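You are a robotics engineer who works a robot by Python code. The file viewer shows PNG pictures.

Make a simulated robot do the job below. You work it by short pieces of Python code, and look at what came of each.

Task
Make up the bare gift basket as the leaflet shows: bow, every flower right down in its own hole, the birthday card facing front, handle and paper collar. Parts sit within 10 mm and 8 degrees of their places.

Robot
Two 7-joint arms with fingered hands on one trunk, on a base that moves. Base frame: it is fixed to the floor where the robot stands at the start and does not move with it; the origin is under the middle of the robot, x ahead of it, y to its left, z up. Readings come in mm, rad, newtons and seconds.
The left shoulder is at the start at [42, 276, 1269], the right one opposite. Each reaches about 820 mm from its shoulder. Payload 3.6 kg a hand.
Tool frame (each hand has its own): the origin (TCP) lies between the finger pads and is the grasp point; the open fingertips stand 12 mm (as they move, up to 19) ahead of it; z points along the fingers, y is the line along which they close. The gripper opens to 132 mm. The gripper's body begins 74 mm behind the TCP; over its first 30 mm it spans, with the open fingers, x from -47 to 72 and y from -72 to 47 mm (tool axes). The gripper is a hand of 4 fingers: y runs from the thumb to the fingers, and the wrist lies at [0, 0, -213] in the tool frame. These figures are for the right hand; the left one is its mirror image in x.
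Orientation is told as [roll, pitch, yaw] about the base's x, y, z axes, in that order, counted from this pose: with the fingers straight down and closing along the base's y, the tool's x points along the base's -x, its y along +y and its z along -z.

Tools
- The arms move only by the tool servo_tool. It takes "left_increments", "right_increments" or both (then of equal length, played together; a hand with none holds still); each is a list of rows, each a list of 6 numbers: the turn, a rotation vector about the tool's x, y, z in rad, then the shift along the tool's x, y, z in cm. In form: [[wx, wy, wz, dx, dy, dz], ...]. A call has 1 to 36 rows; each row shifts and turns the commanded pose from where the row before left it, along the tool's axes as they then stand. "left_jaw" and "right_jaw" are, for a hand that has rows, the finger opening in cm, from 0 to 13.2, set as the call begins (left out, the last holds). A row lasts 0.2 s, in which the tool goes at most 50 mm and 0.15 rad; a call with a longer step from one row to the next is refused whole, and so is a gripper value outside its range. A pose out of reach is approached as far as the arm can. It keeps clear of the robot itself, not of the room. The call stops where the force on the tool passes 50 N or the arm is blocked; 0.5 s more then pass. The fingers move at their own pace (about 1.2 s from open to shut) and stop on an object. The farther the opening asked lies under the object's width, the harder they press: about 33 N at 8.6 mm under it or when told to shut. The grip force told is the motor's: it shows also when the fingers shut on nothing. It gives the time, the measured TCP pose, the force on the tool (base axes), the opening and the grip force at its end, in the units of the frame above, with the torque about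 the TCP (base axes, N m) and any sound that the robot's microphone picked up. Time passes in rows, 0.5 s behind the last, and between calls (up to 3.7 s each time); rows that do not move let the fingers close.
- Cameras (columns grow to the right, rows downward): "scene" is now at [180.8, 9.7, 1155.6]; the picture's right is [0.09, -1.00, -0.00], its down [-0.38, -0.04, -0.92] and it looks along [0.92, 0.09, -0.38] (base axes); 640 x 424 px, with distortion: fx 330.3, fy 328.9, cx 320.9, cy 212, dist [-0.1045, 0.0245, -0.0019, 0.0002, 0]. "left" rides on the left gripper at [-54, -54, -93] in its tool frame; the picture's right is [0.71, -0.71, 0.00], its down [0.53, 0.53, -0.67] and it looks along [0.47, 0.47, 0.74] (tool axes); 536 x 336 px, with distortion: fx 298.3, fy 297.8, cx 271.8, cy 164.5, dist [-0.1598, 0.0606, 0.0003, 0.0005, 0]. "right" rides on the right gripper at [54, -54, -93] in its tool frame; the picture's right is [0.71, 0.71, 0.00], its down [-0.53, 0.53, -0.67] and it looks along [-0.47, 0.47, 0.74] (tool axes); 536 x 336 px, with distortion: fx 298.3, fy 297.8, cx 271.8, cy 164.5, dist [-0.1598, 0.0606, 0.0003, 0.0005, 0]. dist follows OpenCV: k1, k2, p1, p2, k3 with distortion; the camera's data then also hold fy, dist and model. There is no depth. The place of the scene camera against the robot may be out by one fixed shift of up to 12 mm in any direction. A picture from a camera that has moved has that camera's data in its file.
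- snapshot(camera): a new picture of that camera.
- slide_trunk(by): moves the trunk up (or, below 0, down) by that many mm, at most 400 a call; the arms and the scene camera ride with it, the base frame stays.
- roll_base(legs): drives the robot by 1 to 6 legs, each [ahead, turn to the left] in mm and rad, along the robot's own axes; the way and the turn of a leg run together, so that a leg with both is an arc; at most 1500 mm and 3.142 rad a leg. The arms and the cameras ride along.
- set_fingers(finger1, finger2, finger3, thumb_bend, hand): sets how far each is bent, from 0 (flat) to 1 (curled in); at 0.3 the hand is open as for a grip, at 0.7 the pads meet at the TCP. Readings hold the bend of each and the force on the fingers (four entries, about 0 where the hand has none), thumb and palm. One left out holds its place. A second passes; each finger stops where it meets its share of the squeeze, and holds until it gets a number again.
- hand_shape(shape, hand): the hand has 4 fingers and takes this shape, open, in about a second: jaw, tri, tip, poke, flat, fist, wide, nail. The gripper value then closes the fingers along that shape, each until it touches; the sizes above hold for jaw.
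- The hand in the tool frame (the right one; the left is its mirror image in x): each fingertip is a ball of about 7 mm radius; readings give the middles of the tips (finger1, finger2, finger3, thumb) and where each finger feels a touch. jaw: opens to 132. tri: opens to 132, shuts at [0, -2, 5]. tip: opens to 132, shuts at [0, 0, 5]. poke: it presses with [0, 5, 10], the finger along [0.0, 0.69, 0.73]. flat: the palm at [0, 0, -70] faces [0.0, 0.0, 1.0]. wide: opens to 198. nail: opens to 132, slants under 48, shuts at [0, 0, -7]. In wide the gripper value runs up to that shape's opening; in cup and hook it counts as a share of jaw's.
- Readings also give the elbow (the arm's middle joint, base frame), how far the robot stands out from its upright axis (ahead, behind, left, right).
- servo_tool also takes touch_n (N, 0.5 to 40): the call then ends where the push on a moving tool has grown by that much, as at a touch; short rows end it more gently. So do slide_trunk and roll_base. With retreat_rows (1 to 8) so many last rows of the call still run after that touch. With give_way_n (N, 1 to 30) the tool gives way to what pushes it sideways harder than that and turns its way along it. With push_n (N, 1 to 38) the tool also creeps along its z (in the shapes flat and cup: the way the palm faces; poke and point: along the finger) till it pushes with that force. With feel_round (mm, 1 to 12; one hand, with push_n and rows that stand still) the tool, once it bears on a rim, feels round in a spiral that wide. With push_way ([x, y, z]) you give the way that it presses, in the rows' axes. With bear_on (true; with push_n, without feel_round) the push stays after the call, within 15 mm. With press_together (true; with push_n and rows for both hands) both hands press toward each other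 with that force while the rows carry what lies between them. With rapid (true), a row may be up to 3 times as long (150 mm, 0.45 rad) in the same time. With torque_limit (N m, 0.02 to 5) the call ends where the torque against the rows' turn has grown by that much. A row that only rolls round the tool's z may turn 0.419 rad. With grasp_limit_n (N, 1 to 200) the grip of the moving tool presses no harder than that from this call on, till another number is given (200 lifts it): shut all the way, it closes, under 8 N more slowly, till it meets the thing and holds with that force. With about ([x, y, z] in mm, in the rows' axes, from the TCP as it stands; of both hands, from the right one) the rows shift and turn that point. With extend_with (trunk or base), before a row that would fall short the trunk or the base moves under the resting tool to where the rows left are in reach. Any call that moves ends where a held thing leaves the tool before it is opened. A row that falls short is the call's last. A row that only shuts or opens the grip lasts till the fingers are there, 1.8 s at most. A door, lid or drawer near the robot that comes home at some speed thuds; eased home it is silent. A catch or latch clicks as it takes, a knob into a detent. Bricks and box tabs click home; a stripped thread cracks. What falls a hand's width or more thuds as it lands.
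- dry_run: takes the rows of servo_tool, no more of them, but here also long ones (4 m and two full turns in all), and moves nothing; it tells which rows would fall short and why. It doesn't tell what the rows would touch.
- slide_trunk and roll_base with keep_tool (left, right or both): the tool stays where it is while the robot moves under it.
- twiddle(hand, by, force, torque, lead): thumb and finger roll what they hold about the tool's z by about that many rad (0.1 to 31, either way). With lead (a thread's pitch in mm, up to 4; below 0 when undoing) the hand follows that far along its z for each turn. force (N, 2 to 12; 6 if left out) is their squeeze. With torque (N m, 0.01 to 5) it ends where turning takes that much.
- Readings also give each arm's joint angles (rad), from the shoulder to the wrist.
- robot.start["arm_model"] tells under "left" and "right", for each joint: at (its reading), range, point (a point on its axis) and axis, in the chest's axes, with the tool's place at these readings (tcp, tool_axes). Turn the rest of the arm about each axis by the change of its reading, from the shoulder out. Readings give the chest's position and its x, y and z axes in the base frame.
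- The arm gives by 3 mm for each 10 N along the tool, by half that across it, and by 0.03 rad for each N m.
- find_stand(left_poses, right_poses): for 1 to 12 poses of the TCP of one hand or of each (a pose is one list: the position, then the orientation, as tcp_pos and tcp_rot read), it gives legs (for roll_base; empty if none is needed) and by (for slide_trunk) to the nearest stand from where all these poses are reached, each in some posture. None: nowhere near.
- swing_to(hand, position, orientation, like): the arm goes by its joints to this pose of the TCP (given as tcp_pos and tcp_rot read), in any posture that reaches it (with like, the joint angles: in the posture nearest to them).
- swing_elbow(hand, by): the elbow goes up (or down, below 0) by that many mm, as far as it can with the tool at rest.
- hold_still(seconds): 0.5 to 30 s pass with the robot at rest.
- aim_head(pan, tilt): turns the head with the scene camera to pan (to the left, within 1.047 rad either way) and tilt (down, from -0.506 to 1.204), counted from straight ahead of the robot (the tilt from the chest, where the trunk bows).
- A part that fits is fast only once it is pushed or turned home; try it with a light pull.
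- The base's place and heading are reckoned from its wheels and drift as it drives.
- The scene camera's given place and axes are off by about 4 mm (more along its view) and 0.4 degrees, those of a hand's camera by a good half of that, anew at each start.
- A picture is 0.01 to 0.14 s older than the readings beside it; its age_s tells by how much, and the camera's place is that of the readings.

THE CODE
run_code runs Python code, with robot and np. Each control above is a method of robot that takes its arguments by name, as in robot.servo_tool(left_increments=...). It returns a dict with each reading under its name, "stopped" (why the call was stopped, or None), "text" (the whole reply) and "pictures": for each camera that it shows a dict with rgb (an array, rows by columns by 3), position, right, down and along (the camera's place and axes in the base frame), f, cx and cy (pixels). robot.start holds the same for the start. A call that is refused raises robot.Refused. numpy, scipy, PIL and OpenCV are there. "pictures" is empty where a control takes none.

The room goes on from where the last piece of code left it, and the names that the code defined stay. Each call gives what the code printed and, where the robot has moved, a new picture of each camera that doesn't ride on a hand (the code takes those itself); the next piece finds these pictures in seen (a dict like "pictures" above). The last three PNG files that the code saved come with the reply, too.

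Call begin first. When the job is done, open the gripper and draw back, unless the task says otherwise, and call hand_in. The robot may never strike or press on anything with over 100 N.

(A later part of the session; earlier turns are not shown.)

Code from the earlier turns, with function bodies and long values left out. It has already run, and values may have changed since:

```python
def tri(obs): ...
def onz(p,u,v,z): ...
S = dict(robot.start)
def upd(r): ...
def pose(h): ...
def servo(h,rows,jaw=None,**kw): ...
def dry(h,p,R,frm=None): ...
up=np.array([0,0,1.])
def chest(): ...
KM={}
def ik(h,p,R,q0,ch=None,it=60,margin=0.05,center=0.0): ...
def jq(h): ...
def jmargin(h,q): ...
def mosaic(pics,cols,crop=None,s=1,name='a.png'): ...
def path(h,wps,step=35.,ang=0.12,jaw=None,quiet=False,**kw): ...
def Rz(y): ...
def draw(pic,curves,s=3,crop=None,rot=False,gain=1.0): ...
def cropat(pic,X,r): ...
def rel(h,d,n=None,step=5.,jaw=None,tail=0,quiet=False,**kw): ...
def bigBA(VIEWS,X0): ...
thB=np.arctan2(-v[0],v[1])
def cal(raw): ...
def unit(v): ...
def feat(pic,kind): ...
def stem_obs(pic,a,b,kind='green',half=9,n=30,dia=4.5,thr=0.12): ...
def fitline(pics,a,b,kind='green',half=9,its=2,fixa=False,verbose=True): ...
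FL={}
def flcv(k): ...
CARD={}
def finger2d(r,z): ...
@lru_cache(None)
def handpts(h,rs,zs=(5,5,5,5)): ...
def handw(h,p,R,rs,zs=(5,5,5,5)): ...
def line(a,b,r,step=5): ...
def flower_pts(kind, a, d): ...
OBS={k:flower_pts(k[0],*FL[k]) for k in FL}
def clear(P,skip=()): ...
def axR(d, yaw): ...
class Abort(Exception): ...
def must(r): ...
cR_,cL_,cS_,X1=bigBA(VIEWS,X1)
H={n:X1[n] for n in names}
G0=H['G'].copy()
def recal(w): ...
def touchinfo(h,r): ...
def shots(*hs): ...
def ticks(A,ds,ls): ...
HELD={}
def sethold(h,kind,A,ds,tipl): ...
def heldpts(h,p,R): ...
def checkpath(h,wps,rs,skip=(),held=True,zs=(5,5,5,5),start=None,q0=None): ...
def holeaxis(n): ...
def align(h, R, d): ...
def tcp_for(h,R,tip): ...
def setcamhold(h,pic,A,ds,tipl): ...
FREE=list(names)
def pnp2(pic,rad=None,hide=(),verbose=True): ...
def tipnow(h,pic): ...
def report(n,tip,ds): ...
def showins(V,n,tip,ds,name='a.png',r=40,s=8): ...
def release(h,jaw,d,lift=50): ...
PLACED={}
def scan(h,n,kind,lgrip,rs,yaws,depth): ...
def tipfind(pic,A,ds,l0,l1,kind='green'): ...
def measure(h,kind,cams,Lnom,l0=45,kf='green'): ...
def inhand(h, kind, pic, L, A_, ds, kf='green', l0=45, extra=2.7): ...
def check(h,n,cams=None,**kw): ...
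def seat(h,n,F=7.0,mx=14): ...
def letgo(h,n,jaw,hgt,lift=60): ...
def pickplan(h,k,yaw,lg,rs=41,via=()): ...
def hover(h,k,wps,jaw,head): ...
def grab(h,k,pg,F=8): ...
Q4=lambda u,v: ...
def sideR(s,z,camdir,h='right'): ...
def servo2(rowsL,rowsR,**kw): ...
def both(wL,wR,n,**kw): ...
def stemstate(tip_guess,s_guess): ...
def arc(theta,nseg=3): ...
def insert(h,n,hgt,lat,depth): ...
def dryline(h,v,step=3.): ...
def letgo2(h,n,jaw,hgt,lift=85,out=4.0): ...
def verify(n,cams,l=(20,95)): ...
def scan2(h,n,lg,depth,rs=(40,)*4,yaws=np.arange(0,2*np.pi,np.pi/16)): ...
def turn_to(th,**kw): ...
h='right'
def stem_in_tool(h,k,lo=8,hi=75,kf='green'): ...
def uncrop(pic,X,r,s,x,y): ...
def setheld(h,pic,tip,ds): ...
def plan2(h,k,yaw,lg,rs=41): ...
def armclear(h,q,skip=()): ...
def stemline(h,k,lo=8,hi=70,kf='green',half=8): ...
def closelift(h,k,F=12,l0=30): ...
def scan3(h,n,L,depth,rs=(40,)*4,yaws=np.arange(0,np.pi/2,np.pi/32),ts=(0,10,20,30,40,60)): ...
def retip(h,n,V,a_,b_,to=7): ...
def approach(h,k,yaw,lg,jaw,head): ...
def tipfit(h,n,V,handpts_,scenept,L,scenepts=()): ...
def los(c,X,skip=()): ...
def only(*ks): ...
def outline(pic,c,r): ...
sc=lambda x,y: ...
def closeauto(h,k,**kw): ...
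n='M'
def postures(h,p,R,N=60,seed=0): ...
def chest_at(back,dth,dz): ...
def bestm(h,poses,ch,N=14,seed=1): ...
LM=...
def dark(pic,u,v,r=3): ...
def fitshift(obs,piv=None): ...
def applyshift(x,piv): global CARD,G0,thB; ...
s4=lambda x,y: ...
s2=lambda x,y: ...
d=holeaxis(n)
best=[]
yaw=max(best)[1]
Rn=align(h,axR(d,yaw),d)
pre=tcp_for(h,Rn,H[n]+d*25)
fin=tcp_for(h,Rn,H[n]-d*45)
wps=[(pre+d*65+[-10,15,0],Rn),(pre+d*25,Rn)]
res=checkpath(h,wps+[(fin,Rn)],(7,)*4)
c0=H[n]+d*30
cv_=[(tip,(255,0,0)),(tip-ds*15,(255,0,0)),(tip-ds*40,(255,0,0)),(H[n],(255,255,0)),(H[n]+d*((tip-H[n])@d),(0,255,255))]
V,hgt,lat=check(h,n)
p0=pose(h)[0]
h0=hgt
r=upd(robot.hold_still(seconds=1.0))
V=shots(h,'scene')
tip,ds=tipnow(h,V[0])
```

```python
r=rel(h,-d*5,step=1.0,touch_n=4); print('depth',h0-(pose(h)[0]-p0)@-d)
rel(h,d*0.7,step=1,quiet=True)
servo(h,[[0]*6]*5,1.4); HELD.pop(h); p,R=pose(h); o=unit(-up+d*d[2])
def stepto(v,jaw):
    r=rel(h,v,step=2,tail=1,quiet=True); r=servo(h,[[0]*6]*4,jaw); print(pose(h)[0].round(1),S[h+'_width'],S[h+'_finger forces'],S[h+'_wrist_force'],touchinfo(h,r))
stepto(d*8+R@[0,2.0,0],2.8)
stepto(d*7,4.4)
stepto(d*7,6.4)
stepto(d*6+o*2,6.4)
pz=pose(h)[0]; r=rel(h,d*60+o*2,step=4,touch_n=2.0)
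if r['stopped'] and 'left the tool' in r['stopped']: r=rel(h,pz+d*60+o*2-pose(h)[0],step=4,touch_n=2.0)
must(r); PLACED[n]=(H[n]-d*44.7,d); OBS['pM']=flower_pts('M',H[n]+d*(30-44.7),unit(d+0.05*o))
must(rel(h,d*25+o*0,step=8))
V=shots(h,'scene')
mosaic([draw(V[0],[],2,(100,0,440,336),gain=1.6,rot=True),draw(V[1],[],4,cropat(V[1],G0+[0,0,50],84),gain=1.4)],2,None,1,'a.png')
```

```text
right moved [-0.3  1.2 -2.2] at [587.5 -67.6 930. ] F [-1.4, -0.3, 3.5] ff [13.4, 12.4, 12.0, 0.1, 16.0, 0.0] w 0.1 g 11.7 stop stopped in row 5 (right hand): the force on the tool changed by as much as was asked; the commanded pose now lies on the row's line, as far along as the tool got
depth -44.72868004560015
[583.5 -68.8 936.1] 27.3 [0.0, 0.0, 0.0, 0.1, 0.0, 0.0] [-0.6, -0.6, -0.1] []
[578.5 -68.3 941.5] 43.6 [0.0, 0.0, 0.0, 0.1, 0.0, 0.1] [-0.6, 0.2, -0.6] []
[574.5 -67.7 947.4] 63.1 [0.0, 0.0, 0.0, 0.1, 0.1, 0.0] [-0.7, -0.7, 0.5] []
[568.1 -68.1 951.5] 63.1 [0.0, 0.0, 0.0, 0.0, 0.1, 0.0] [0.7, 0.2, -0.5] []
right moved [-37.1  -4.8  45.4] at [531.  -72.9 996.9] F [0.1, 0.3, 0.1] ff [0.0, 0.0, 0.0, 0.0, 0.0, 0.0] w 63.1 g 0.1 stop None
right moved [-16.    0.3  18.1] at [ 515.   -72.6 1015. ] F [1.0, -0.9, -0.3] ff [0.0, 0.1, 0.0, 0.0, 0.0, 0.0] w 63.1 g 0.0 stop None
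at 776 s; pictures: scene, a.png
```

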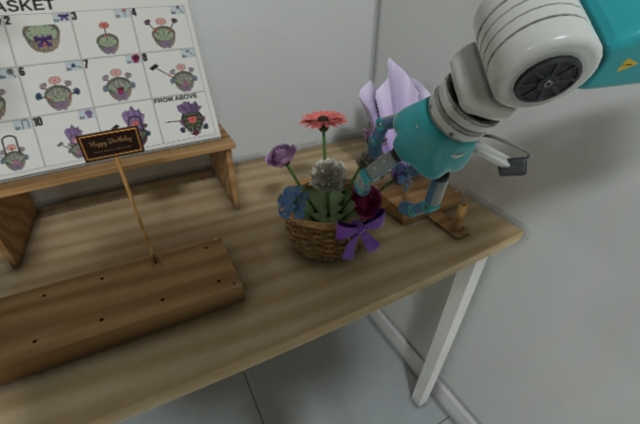

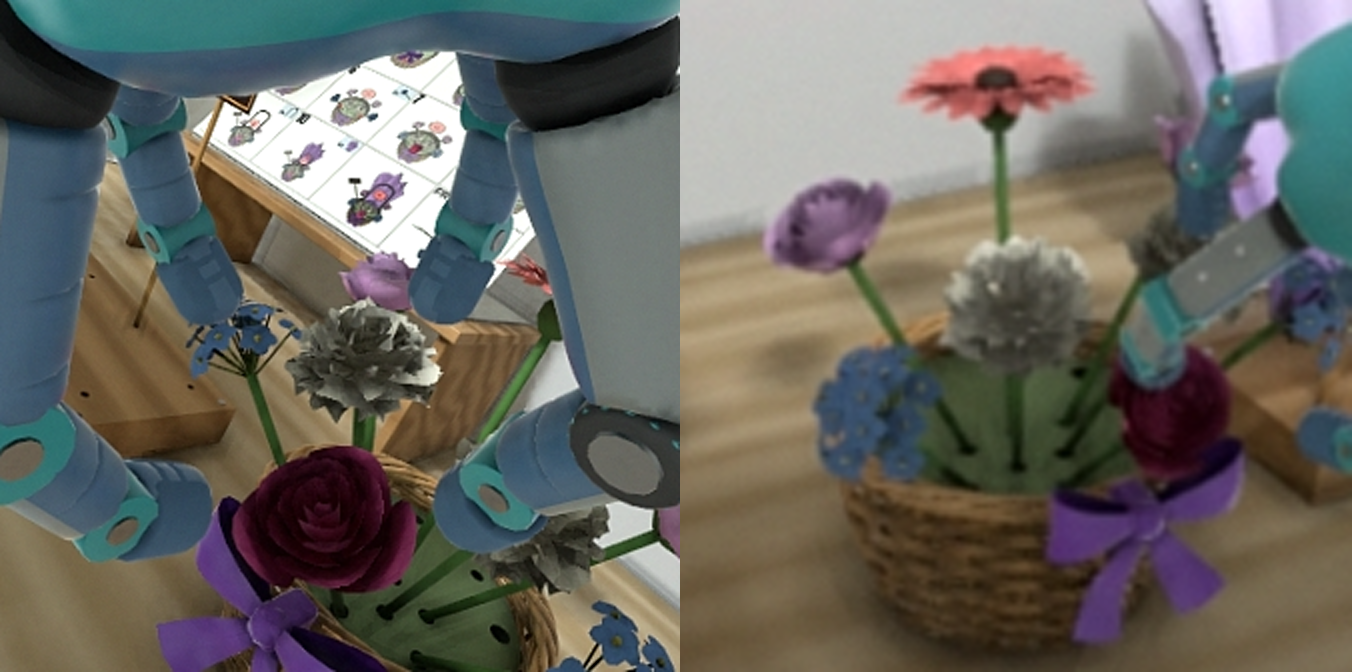

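```python
p,R=pose('right'); wps=[(p+[-10,0,60],R),(np.array([440,-150,1190.]),Rz(1.2))]
checkpath('right',wps,(39,)*4); must(path('right',wps,step=25))
h='left'; n='K'; d=holeaxis(n); print(d,pose(h),jq(h),KM[h]['rg']); print(CARD,X1['fK'])
ch0=chest(); fK=X1['fK']; cb=(CARD['BL']+CARD['BR'])/2; print(cb-fK)
def bestm2(h,poses,ch,qc,N=10,seed=1):
    rng=np.random.default_rng(seed); best=(-1,None)
    for i in range(N):
        q=np.array(qc)+rng.normal(0,0.3,7); m=9; qs=[]
        for p,R in poses:
            q,e1,e2=ik(h,p,R,q,ch=ch,it=50,margin=0.02)
            if e1>1 or e2>0.01: m=-1; break
            m=min(m,jmargin(h,q).min()); qs.append(q.round(2))
        if m>best[0]: best=(round(m,2),qs)
    return best
for kk in (-2,-1,0,1,2):
    yaw=0.1+np.pi/4+kk*np.pi/2; Rn=axR(d,yaw); Rg=axR(unit([-0.04,0,1]),yaw); pg=fK+unit([-0.04,0,1])*185
    poses=[(pg,Rg),(pg+[0,0,100],Rg),(H[n]+d*255,Rn),(H[n]+d*165,Rn)]
    for back,dz in ((-140,0),(-140,-70)):
        b=bestm2(h,poses,chest_at(back,0,dz),jq(h),N=4); print(round(yaw,2),'cam',round(np.degrees(yaw)-45),(back,dz),b[0],b[1] and (b[1][0],b[1][-1]))
```

```text
[ 505.  -73. 1075.] (58.9, 'pCR') ikerr 0.0 jm 0.28 q [ 1.13  1.01 -1.25  2.1  -2.39  1.19  2.72] wrist [ 377.  -84. 1244.]
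   [ 440. -150. 1190.] (104.4, 'pCR') ikerr 0.0 jm 0.39 q [ 1.5   1.18 -1.26  1.84 -1.37  1.59  1.19] wrist [ 440. -150. 1403.]
right at [ 440.4 -151.6 1191.2] err [ 0.4 -1.6  1.2] angerr 0.2 F [-1.0, 0.5, -0.7] w 63.2 stop None q [ 1.49  1.18 -1.23  1.84 -1.38  1.6   1.19]
[-0.03   0.638  0.769] (array([ 460.8,  468.4, 1354.2]), array([[-0.987,  0.158, -0.002],
       [ 0.158,  0.987, -0.008],
       [ 0.001, -0.008, -1.   ]])) [ 1.566  1.445 -0.852  1.862 -1.096  2.012 -0.637] [[-1.152  2.967]
 [-0.401  2.566]
 [-2.566  2.566]
 [ 0.035  2.513]
 [-2.862  2.862]
 [-2.007  2.007]
 [-3.002  3.002]]
{'TL': array([ 668.815,  282.497, 1070.622]), 'TR': array([ 675.869,  210.102, 1070.399]), 'BR': array([ 677.449,  210.267, 1034.849]), 'BL': array([ 668.188,  281.134, 1033.602])} [684.716 247.308 835.947]
[-11.898  -1.607 198.279]
-2.26 cam -174 (-140, 0) 0.32 (array([ 1.22,  0.73, -1.26,  1.64, -1.79,  1.46, -2.53]), array([ 0.98,  0.58, -1.08,  1.55, -1.78,  0.9 , -2.68]))
-2.26 cam -174 (-140, -70) 0.28 (array([ 1.31,  0.78, -1.17,  1.69, -1.7 ,  1.58, -2.51]), array([ 1.06,  0.62, -1.  ,  1.65, -1.74,  1.01, -2.59]))
-0.69 cam -84 (-140, 0) 0.46 (array([ 1.27,  0.75, -1.34,  1.64, -1.75,  1.4 , -0.94]), array([ 1.03,  0.6 , -1.16,  1.55, -1.74,  0.84, -1.09]))
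-0.69 cam -84 (-140, -70) 0.35 (array([ 1.38,  0.8 , -1.28,  1.69, -1.64,  1.5 , -0.94]), array([ 1.13,  0.67, -1.11,  1.65, -1.68,  0.92, -1.  ]))
0.89 cam 6 (-140, 0) 0.5 (array([ 1.31,  0.76, -1.39,  1.64, -1.72,  1.36,  0.63]), array([ 1.07,  0.62, -1.21,  1.55, -1.7 ,  0.79,  0.49]))
0.89 cam 6 (-140, -70) 0.41 (array([ 1.44,  0.82, -1.36,  1.69, -1.59,  1.44,  0.64]), array([ 1.19,  0.69, -1.19,  1.65, -1.63,  0.86,  0.58]))
2.46 cam 96 (-140, 0) 0.49 (array([ 1.31,  0.75, -1.39,  1.64, -1.72,  1.37,  2.2 ]), array([ 1.06,  0.62, -1.2 ,  1.55, -1.71,  0.8 ,  2.06]))
2.46 cam 96 (-140, -70) 0.43 (array([ 1.45,  0.82, -1.38,  1.69, -1.58,  1.42,  2.21]), array([ 1.21,  0.7 , -1.22,  1.65, -1.61,  0.84,  2.15]))
4.03 cam 186 (-140, 0) 0.32 (array([ 1.22,  0.73, -1.26,  1.64, -1.79,  1.46, -2.53]), array([ 0.98,  0.58, -1.08,  1.55, -1.78,  0.9 , -2.68]))
4.03 cam 186 (-140, -70) 0.28 (array([ 1.31,  0.78, -1.17,  1.69, -1.7 ,  1.58, -2.51]), array([ 1.06,  0.62, -1.  ,  1.65, -1.74,  1.01, -2.59]))
at 779 s; pictures: scene
```

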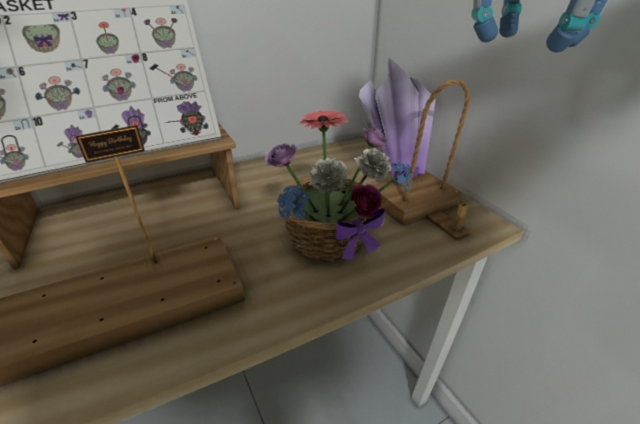

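```python
r=upd(robot.roll_base(legs=[[140,0]])); print(S['robot x, y, heading'],r['stopped'],S['left_tcp_pos'],S['right_tcp_pos'])
upd(robot.aim_head(pan=0.1,tilt=0.45))
yaw=2.46; Rg=Rz(yaw); wps=[(np.array([668,300,1200.]),Rz(1.6)),(np.array([668,285,1125.]),Rg)]
checkpath(h,wps,(30,)*4); r=dry(h,[w[0] for w in wps],[w[1] for w in wps]); assert 'every row' in r['text']
must(path(h,wps,step=25,jaw=6.0))
V=shots(h,'scene'); cv_=[(np.array([CARD[x] for x in ('TL','TR','BR','BL','TL')]),(0,255,0)),(np.array([fK,cb]),(0,255,255))]+[(v,(0,255,255)) for v in LM.values()]+[(H[x],(255,255,0)) for x in H]
mosaic([draw(V[0],cv_,2,None,gain=1.4)],1,None,1,'a.png'); mosaic([draw(V[1],cv_,3,(150,40,600,360),gain=1.4)],1,None,1,'b.png')
```

```text
[186.0, 162.7, -0.161] None [601.7, 445.8, 1352.6] [581.4, -173.4, 1188.1]
   [ 668.  300. 1200.] (114.4, 'K') ikerr 0.0 jm 0.03 q [ 1.54  1.01 -1.23  1.75 -1.38  1.63  1.27] wrist [ 668.  300. 1413.]
   [ 668.  285. 1125.] (43.6, 'K') ikerr 0.0 jm 0.39 q [ 1.46  0.94 -1.33  1.76 -1.49  1.49  2.16] wrist [ 668.  285. 1338.]
every row is in reach
left fingertips at the last pose, as now bent (base frame): [[639.0, 309.0, 1120.0], [644.0, 255.0, 1120.0], [698.0, 261.0, 1120.0], [693.0, 315.0, 1120.0]]
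left at [ 670.   284.6 1123.7] err [ 2.  -0.4 -1.3] angerr 0.19 F [0.1, 0.1, 0.9] w 60.5 stop None q [ 1.54  0.96 -1.44  1.76 -1.44  1.42  2.15]
at 788 s; pictures: scene, a.png, b.png
```

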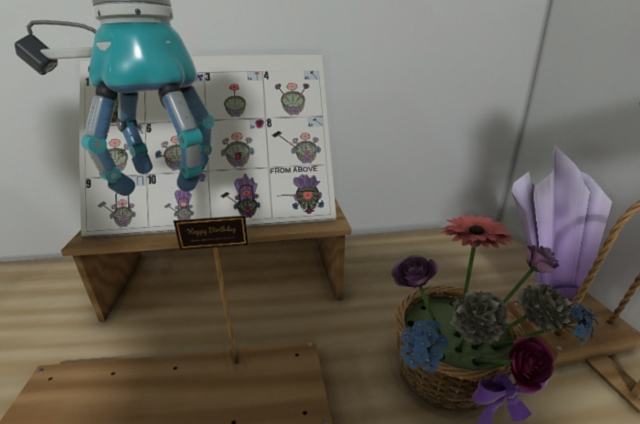

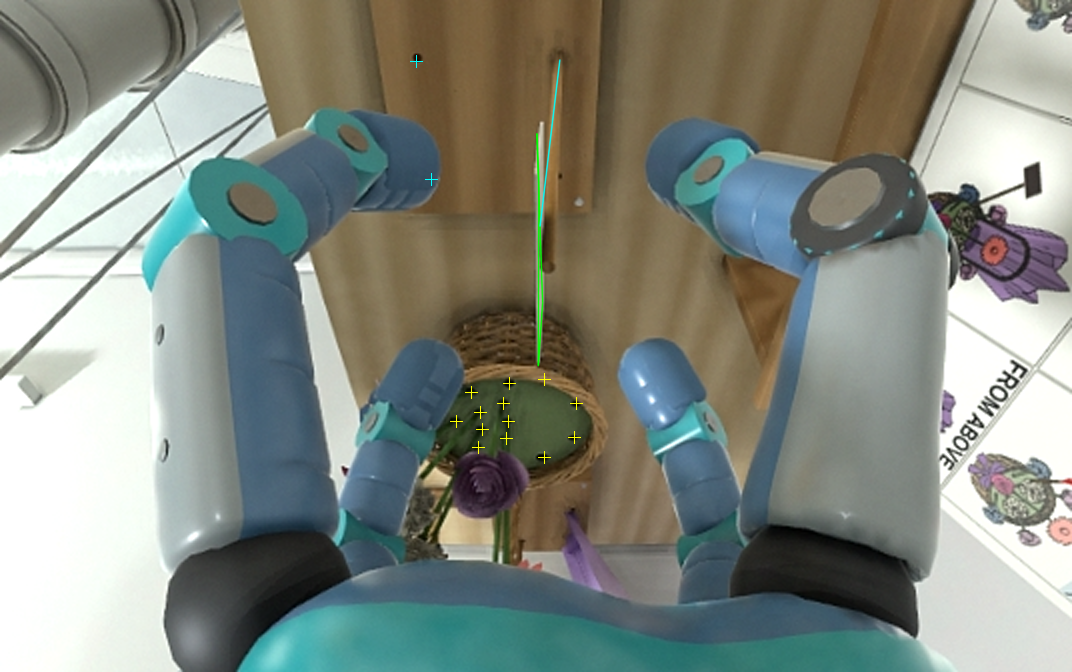

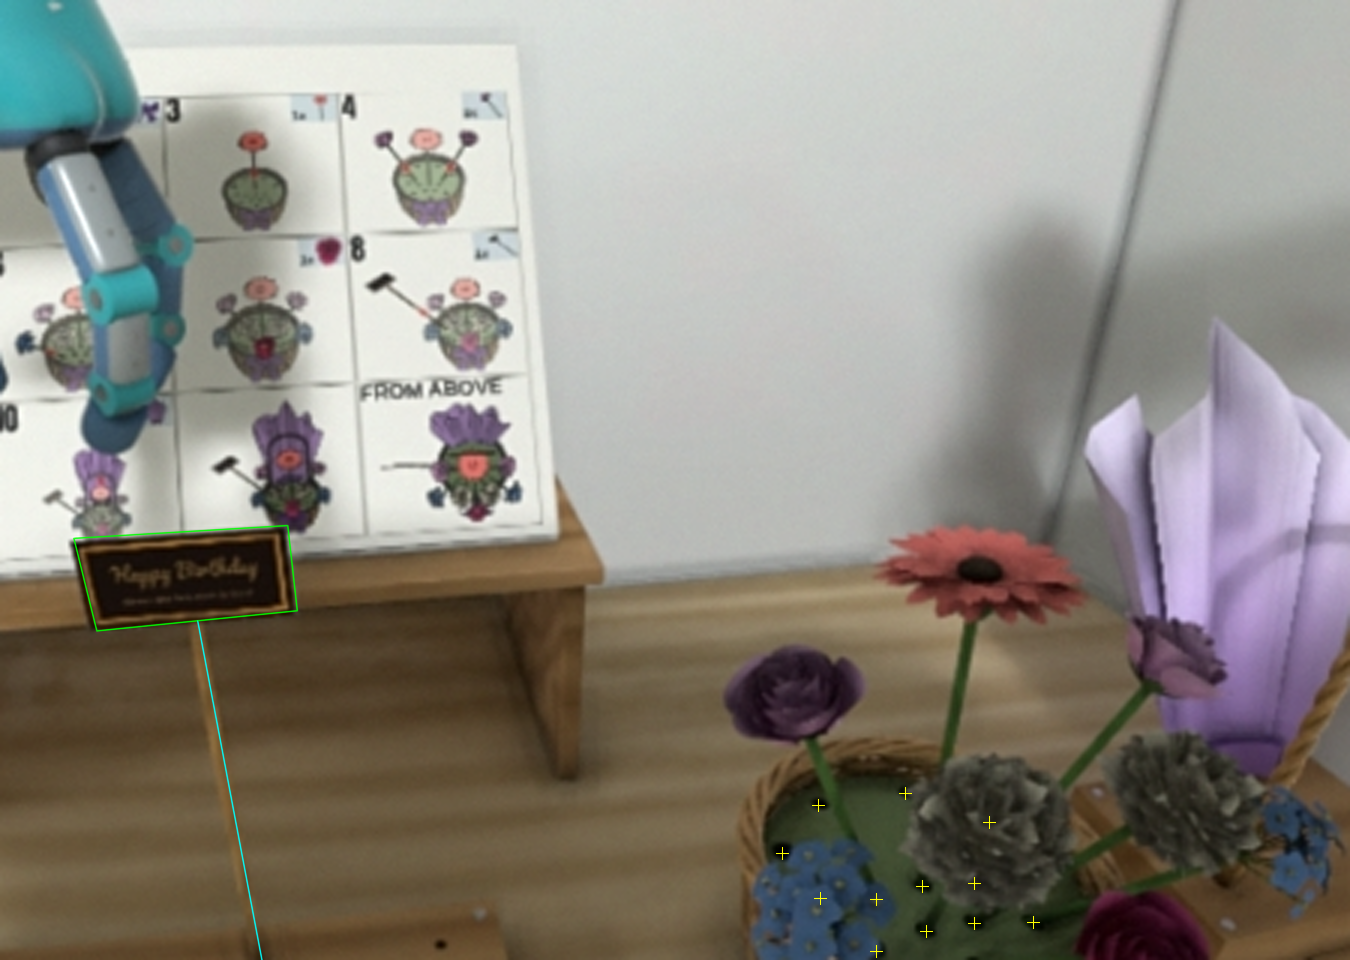

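```python
Ve=V[0]; Vs0=V[1]
dK=unit([-0.042,0,1]); Rg=axR(unit(dK+0.3*up),0.885)
wps=[(np.array([673,247,1100.]),Rg)]; checkpath(h,wps,(37,)*4); must(path(h,wps,step=15,ang=0.15))
V=shots(h,'scene'); cv_=[(np.array([CARD[x] for x in ('TL','TR','BR','BL','TL')]),(0,255,0))]+[(fK+dK*l,(0,255,255)) for l in (0,100,190,228)]
mosaic([draw(V[0],cv_,4,(180,0,360,240),gain=1.5),draw(Ve,cv_,4,(220,0,340,240),gain=1.5)[:, :]][0:1]+[np.pad(draw(Ve,cv_,4,(220,0,340,240),gain=1.5),((0,0),(0,240),(0,0)))],2,None,1,'a.png')
mosaic([draw(V[1],cv_,5,(160,200,300,380),gain=1.5)],1,None,1,'b.png')
```

```text
[ 673.  247. 1100.] (23.2, 'K') ikerr 0.0 jm 0.59 q [ 1.5   0.83 -1.43  1.7  -1.53  1.4   0.64] wrist [ 666.  247. 1313.]
left at [ 672.7  246.4 1098.1] err [-0.3 -0.6 -1.9] angerr 0.39 F [0.0, -0.6, 0.1] w 60.5 stop None q [ 1.49  0.83 -1.4   1.7  -1.53  1.42  0.65]
at 791 s; pictures: scene, a.png, b.png
```

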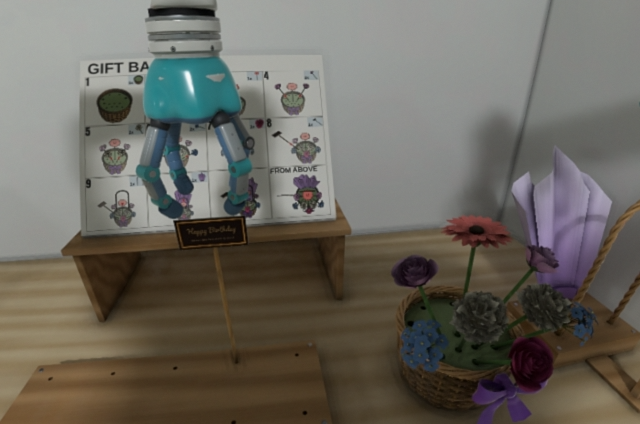

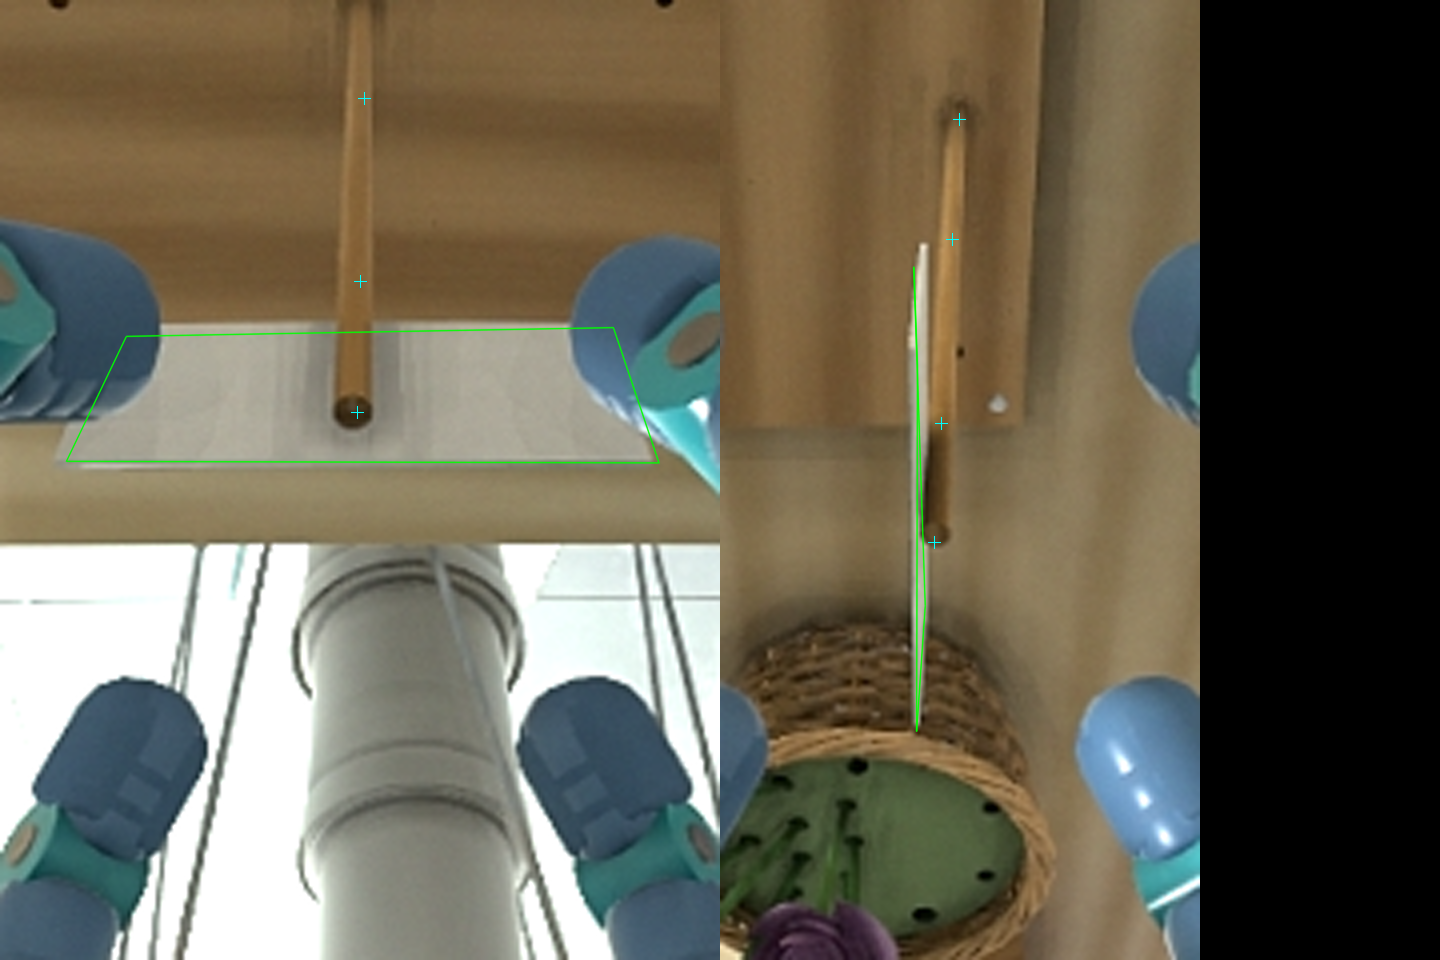

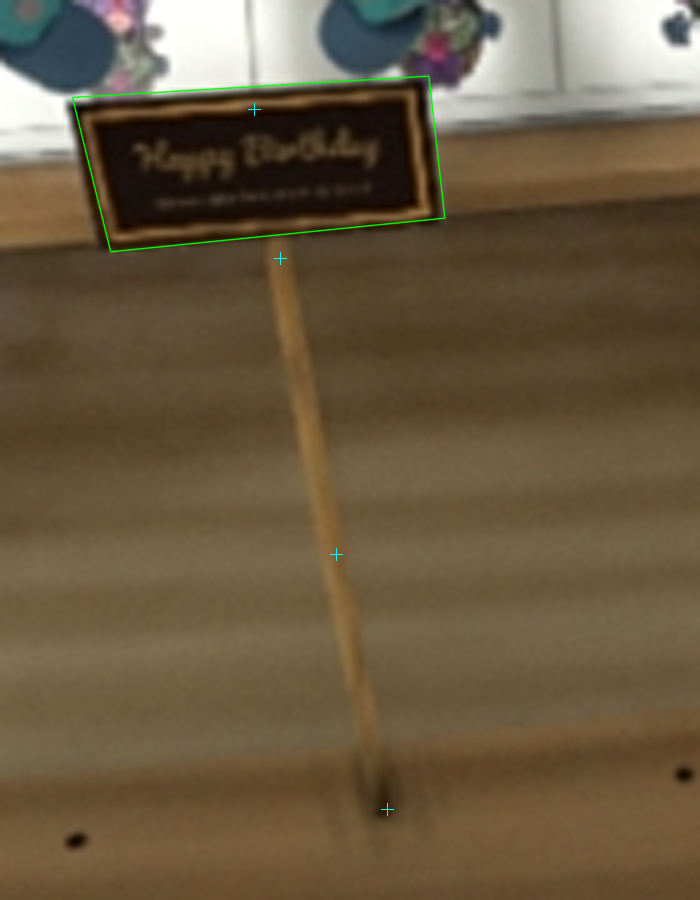

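```python
P4=lambda w,x0,y0,s:(lambda x,y:(w,x0+(x+.5)/s-.5,y0+(y+.5)/s-.5))
pa=P4(V[0],180,0,4); pe=P4(Ve,220,0,4); ps=P4(V[1],160,200,5)
top,e1=tri([pa(353,411),pe(216,533)]); foot,e2=tri([pe(239,116),ps(382,807)]); print(top,e1,foot,e2)
A_=onz(*pa(57,465),1070.5); B_=onz(*pa(660,466),1070.5); print(A_,B_,np.arctan2((B_-A_)[0],-(B_-A_)[1]))
A_=onz(*pe(191,335),1070.5); B_=onz(*pe(196,728),1070.5); print(A_,B_,np.arctan2((B_-A_)[0],-(B_-A_)[1]))
dK=unit(top-foot); foot=foot-dK*(foot[2]-836.1)/dK[2]; FL['K']=(foot,dK); print(FL['K'])
p,R=pose(h); pg=foot+dK*180-R@[0,0,5.3]; e=(foot+dK*230-p); e=e-R[:,2]*(e@R[:,2]); print(e)
must(rel(h,e,step=2,tail=1,jaw=5.0)); p,R=pose(h)
must(rel(h,pg-p,step=4,touch_n=2.0))
V=shots(h,'scene'); p,R=pose(h); cv_=[(foot+dK*l,(0,255,255)) for l in (0,100,180)]+[(p+R@[0,0,5],(255,0,0)),(p+R@[0,0,60],(255,0,0))]
mosaic([draw(V[0],cv_,3,(150,0,390,240),gain=1.5),draw(V[1],cv_,6,cropat(V[1],p,60),gain=1.5)],2,None,1,'a.png'); print(R.T@(foot+dK*180-p))
```

```text
[ 675.043  248.005 1062.784] [0.4, 0.4] [684.439 248.622 837.313] [0.0, 0.0]
[ 668.033  283.673 1070.5  ] [ 675.449  209.819 1070.5  ] 0.1000794680638172
[ 667.541  287.01  1070.5  ] [ 675.759  210.942 1070.5  ] 0.1076245223273216
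(array([684.489, 248.625, 836.1  ]), array([-0.042, -0.003,  0.999]))
[1.424 1.447 0.041]
left moved [1.3 2.6 0.9] at [ 674.   249.  1099.1] F [-0.4, -0.7, -0.3] ff [0.0, 0.0, 0.1, 0.0, 0.1, 0.0] w 49.5 g 0.0 stop None
left moved [  4.2  -1.6 -79.2] at [ 678.2  247.4 1019.9] F [-0.1, 0.0, 0.6] ff [0.0, 0.0, 0.0, 0.1, 0.1, 0.0] w 48.5 g 0.0 stop None
[0.131 1.449 4.132]
at 797 s; pictures: scene, a.png
```

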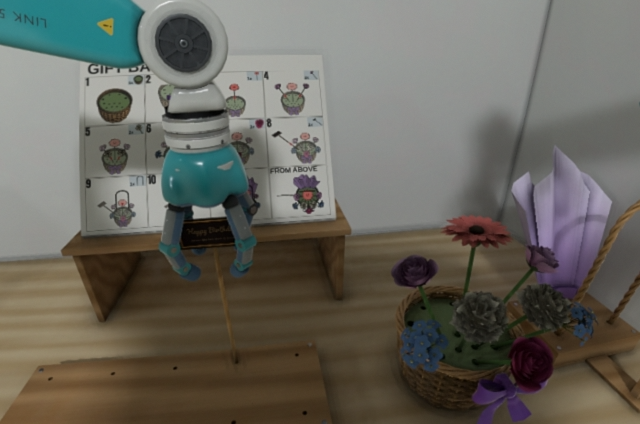

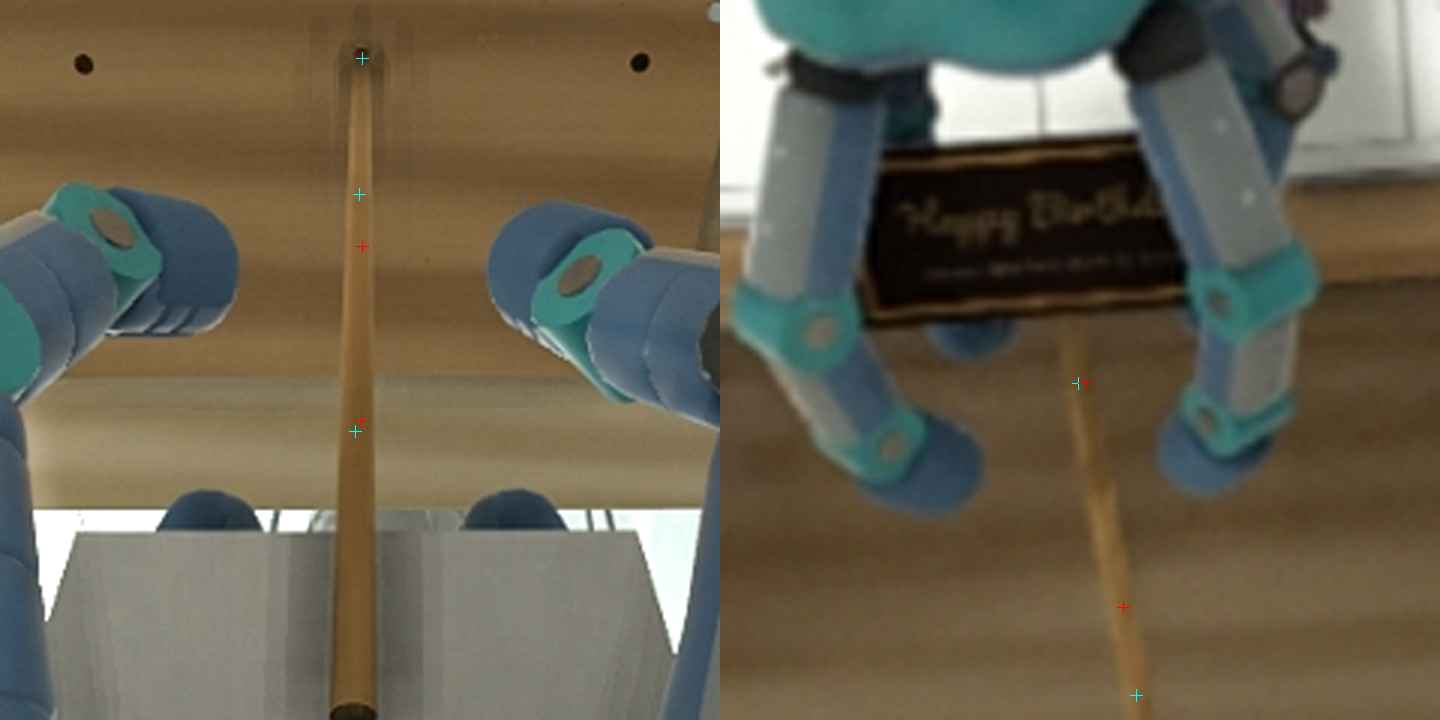

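```python
rel(h,R@np.array([0.1,1.0,0]),step=1.5,tail=1)
r=servo(h,[[0]*6]*10,0.0,grasp_limit_n=12); print(S[h+'_fingertips'],S[h+'_finger forces'],touchinfo(h,r),S[h+'_wrist_force'])
V=shots(h,'scene'); p,R=pose(h); cv_=[(foot+dK*l,(0,255,255)) for l in (0,100,180)]+[(p+R@[0,0,5],(255,0,0)),(p+R@[0,0,60],(255,0,0))]
mosaic([draw(V[0],cv_,3,(150,0,390,240),gain=1.5),draw(V[1],cv_,6,cropat(V[1],p,60),gain=1.5)],2,None,1,'a.png')
```

```text
left moved [0.1 0.  0.1] at [ 678.2  247.3 1020.2] F [0.8, -0.1, -0.9] ff [0.0, 0.0, 0.0, 0.0, 0.0, 0.0] w 48.5 g 0.2 stop None
[[-6.7, 0.6, 5.7], [0.1, 8.9, 5.7], [5.6, 0.0, 5.1], [0.1, -4.6, 4.6]] [7.4, 9.8, 8.0, 0.1, 7.9, 0.0] ['left_touch: [[-3.2, 1.9, 4.8], [-0.3, 4.9, 5.4], [2.3, 1.2, 4.0], [-0.2, -1.1, 5.2]]'] [0.0, -0.4, -0.3]
at 802 s; pictures: scene, a.png
```

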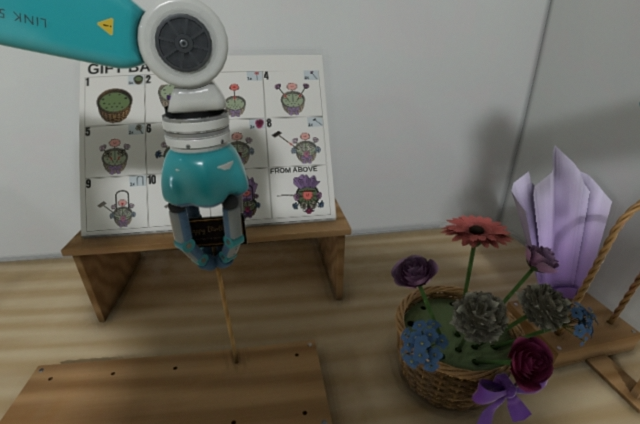

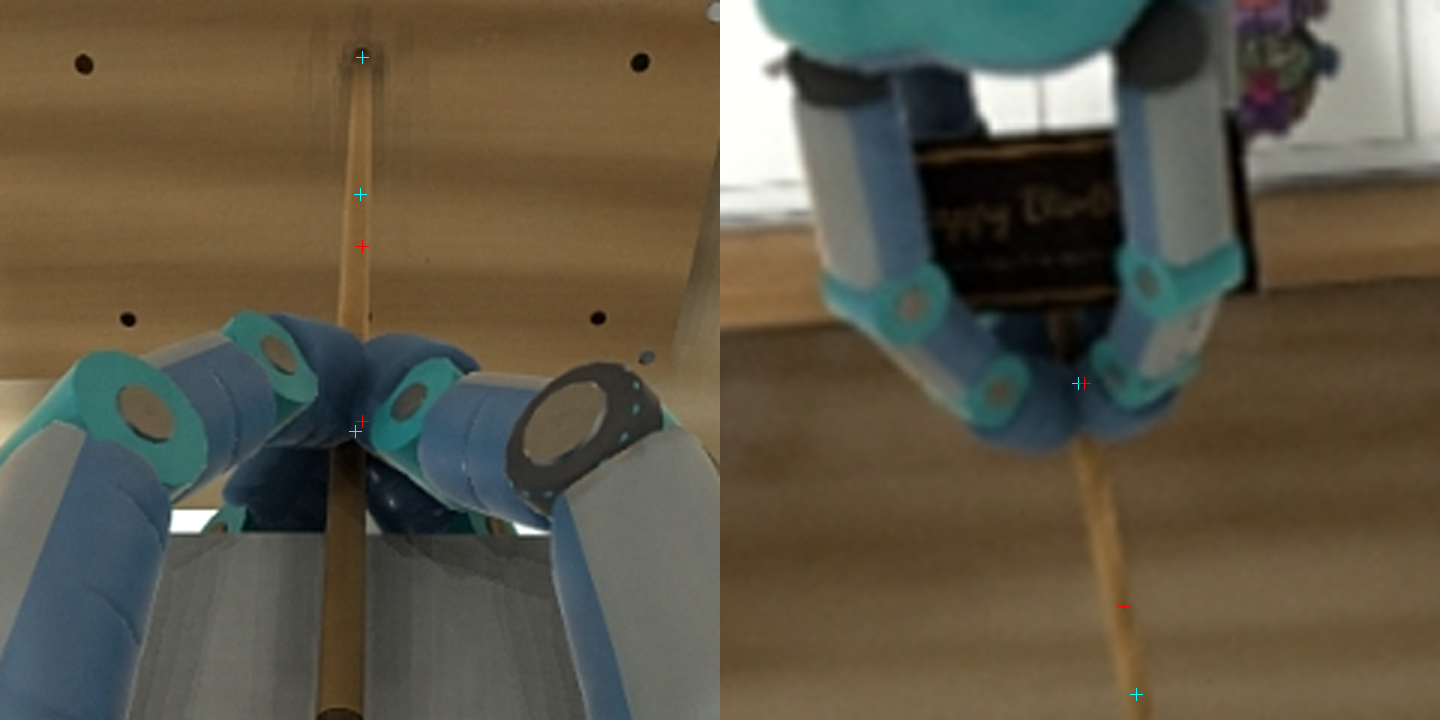

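```python
servo(h,[[0]*6]*5,1.8); p,R=pose(h); rel(h,R@np.array([-0.3,2.0,0]),step=1.5,tail=1)
r=servo(h,[[0]*6]*10,0.0,grasp_limit_n=12); ff=np.array(S[h+'_finger forces']); print(S[h+'_fingertips'],ff,touchinfo(h,r),S[h+'_wrist_force'])
c=np.mean(S[h+'_fingertips'],0); assert ff[[0,1,2,4]].min()>5 and np.abs(c[:2]).max()<0.9
p,R=pose(h); HELD[h]={'grip':c*[2,2,1]}; Lnom=(p-foot)@dK+29.8; dg=unit(dK+0.5*up); print(Lnom)
must(rel(h,dg*15,step=3)); must(rel(h,dg*55,step=7,tail=2)); del OBS['K']
V=shots(h,'scene'); p,R=pose(h); T0=p+R@[0,0,Lnom]; cv_=[(p+R@[0,0,l],(255,0,0)) for l in (60,120,Lnom)]
mosaic([draw(w,cv_,8,cropat(w,T0-R[:,2]*30,40),gain=1.6) for w in V],2,None,1,'a.png'); print(S[h+'_fingertips'],S[h+'_finger forces'])
```

```text
left moved [-2.2  0.7 -0.5] at [ 675.9  248.  1019.7] F [0.6, -0.2, 0.6] ff [0.0, 0.1, 0.0, 0.0, 0.0, 0.1] w 18.4 g 0.1 stop None
[[-8.2, -0.1, 5.0], [0.5, 6.5, 5.5], [6.4, 0.0, 4.9], [-0.6, -6.3, 5.0]] [8.7 8.6 6.6 0.  7.7 0. ] ['left_touch: [[-4.0, 1.2, 4.9], [-0.3, 3.4, 5.2], [0.5, 0.1, 4.8], [-0.6, -2.1, 5.0]]'] [0.0, 0.3, 0.5]
213.49951567073512
left moved [-0.5  2.1 16.4] at [ 675.4  250.1 1036. ] F [0.0, 0.3, 0.3] ff [10.2, 9.9, 7.2, 0.1, 8.8, 0.0] w 0.7 g 10.1 stop None
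left moved [-0.9 -1.1 54.6] at [ 674.5  249.  1090.6] F [1.1, 0.6, -0.5] ff [12.9, 12.8, 8.8, 0.1, 11.2, 0.0] w 1.3 g 11.7 stop None
[[-8.2, -0.1, 5.0], [0.5, 6.5, 5.5], [5.1, 0.0, 5.1], [-0.1, -5.9, 3.5]] [12.8, 12.9, 8.7, 0.1, 11.3, 0.1]
at 812 s; pictures: scene, a.png
```

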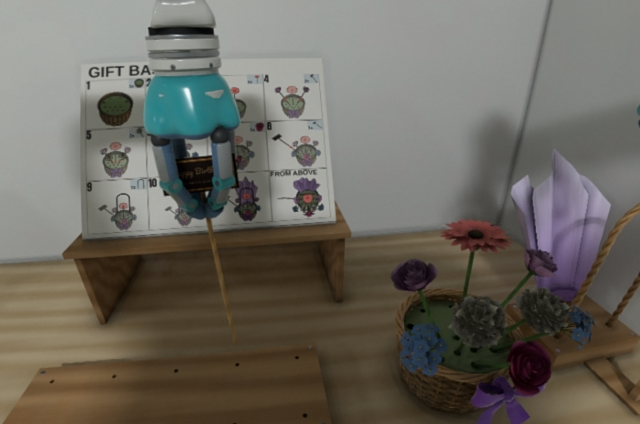

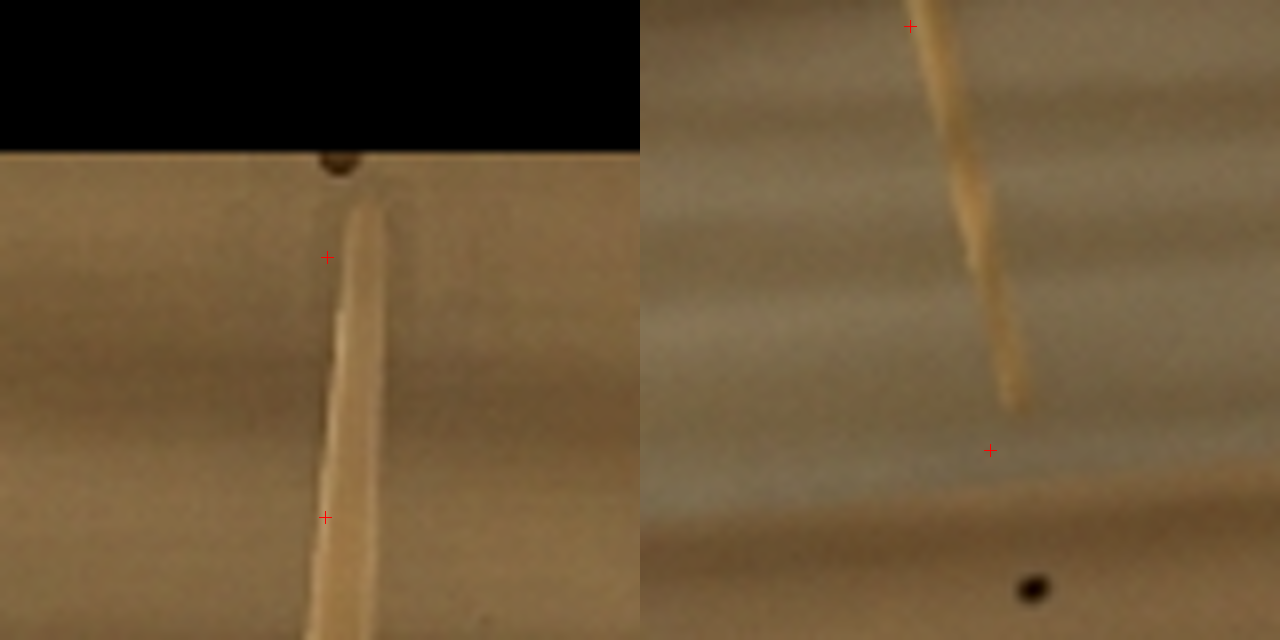

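```python
c0=T0-R[:,2]*30
def unc(w,c0,r,s,x,y): c=cropat(w,c0,r); return (w,c[0]+(x+.5)/s-.5,c[1]+(y+.5)/s-.5)
T,e=tri([unc(V[0],c0,40,8,367,213),unc(V[1],c0,40,8,375,407)]); print(T,e,R.T@(T-p),unc(V[0],c0,40,8,367,213)[1:])
HELD[h]['grip']=np.array([-1.4,0.4,5.]); g=p+R@HELD[h]['grip']; ds=unit(T-g); HELD[h]['kind']='K'; setheld(h,V[0],T,ds)
HELD[h]['nrm']=R.T@np.array([-np.cos(0.104),-np.sin(0.104),0]); HELD[h]['nrm']=unit(HELD[h]['nrm']-HELD[h]['ax']*(HELD[h]['nrm']@HELD[h]['ax']))
_hp=heldpts
def heldpts(h,p,R):
    k=HELD[h]
    if k['kind']=='K':
        tip=p+R@k['tip']; u=-(R@k['ax']); w=np.cross(u,R@k['nrm']); return np.vstack([line(tip,tip+u*255,2.5)]+[line(tip+u*l-w*36,tip+u*l+w*36,4) for l in (230,245,262)])
    if 'pts' in k: return np.c_[k['pts'][:,:3]@R.T+p,k['pts'][:,3]]
    return _hp(h,p,R)
def frame_to(h,d,nrm):
    a=HELD[h]['ax']; m=HELD[h]['nrm']; nrm=unit(nrm-d*(nrm@d)); return np.c_[-d,nrm,np.cross(-d,nrm)]@np.c_[a,m,np.cross(a,m)].T
front=np.array([-np.cos(thB),-np.sin(thB),0]); n='K'; d=holeaxis(n); print(front@d)
Rn=frame_to(h,d,front); pre=tcp_for(h,Rn,H[n]+d*45-front*14); fin=tcp_for(h,Rn,H[n]-d*46)
wps=[(p+[0,0,30],R),(pre+d*40+[0,0,10],Rn),(pre,Rn)]
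res=checkpath(h,wps,(7,)*4); checkpath(h,[(tcp_for(h,Rn,H[n]+d*40),Rn),(fin,Rn)],(7,)*4,start=(pre,Rn))
r=dry(h,[w[0] for w in wps]+[fin-d*8],[w[1] for w in wps]+[Rn])
```

```text
[686.089 246.056 880.439] [0.3, 0.3] [ -1.047  -7.48  210.265] (np.float64(275.4375), np.float64(7.1875))
  in hand: tip [ -1.8  -7.7 210.5] ax [ 0.002 -0.037  0.999]
-0.036035429737850636
   [ 674.  249. 1120.] (198.0, 'pPL') ikerr 0.0 jm 0.55 q [ 1.51  0.83 -1.39  1.69 -1.51  1.45  0.63] wrist [ 669.  248. 1333.]
   [ 676.  181. 1117.] (26.8, 'pPL') ikerr 0.0 jm 0.62 q [ 1.2   0.93 -1.15  1.75 -1.41  0.93  0.4 ] wrist [ 675.  313. 1285.]
   [ 677.  156. 1077.] (7.0, 'rim') ikerr 0.0 jm 0.78 q [ 1.17  0.83 -1.2   1.68 -1.48  0.87  0.41] wrist [ 676.  287. 1244.]
   [ 663.  151. 1073.] (4.0, 'rim') ikerr 0.0 jm 0.79 q [ 1.16  0.83 -1.22  1.73 -1.53  0.85  0.47] wrist [ 663.  283. 1240.]
   [ 666.   96. 1007.] (2.7, 'rim') ikerr 0.0 jm 0.81 q [ 1.13  0.61 -1.29  1.51 -1.62  0.77  0.45] wrist [ 665.  228. 1174.]
every row is in reach
left fingertips at the last pose, as now bent (base frame): [[671.0, 93.0, 994.0], [661.0, 92.0, 994.0], [663.0, 85.0, 1000.0], [670.0, 86.0, 1001.0]]
at 812 s; pictures: scene
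```

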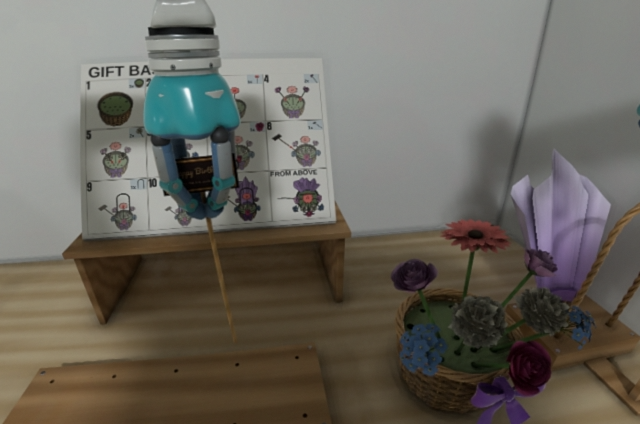

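```python
wps[1]=(pre+d*40+[0,0,20],Rn); wps[2]=(pre+[0,0,5],Rn)
must(path(h,wps[:2],step=15,ang=0.08)); must(path(h,wps[2:],step=8))
upd(robot.aim_head(pan=-0.2,tilt=0.55))
V=shots(h,'scene'); tip,ds=tipnow(h,V[0]); report(n,tip,ds); print(S[h+'_fingertips'],S[h+'_finger forces'])
cv_=[(tip,(255,0,0)),(tip-ds*40,(255,0,0))]+[(H[x],(255,255,0)) for x in H]
mosaic([draw(V[0],cv_,6,(210,0,330,120),gain=1.7),draw(V[1],cv_,6,cropat(V[1],H[n]+d*30,60),gain=1.5)],2,None,1,'a.png')
```

```text
left at [ 673.9  179.8 1127.2] err [-1.9 -1.4 -0.1] angerr 0.63 F [-0.1, -0.6, 0.9] w 0.8 stop None q [ 1.21  0.94 -1.14  1.77 -1.41  0.95  0.42]
left at [ 678.4  156.  1080.4] err [ 1.4  0.3 -1.1] angerr 0.28 F [-0.8, -0.1, 0.8] w 2.2 stop None q [ 1.17  0.83 -1.19  1.69 -1.48  0.89  0.41]
tip above hole 49.4 lateral [15.   0.2  0.5] angle err 0.2
[[-7.1, 0.0, 4.8], [-0.3, 7.1, 4.8], [6.2, 0.5, 5.2], [-0.1, -5.4, 4.2]] [11.3, 11.8, 8.4, 0.0, 11.0, 0.0]
at 819 s; pictures: scene, a.png
```

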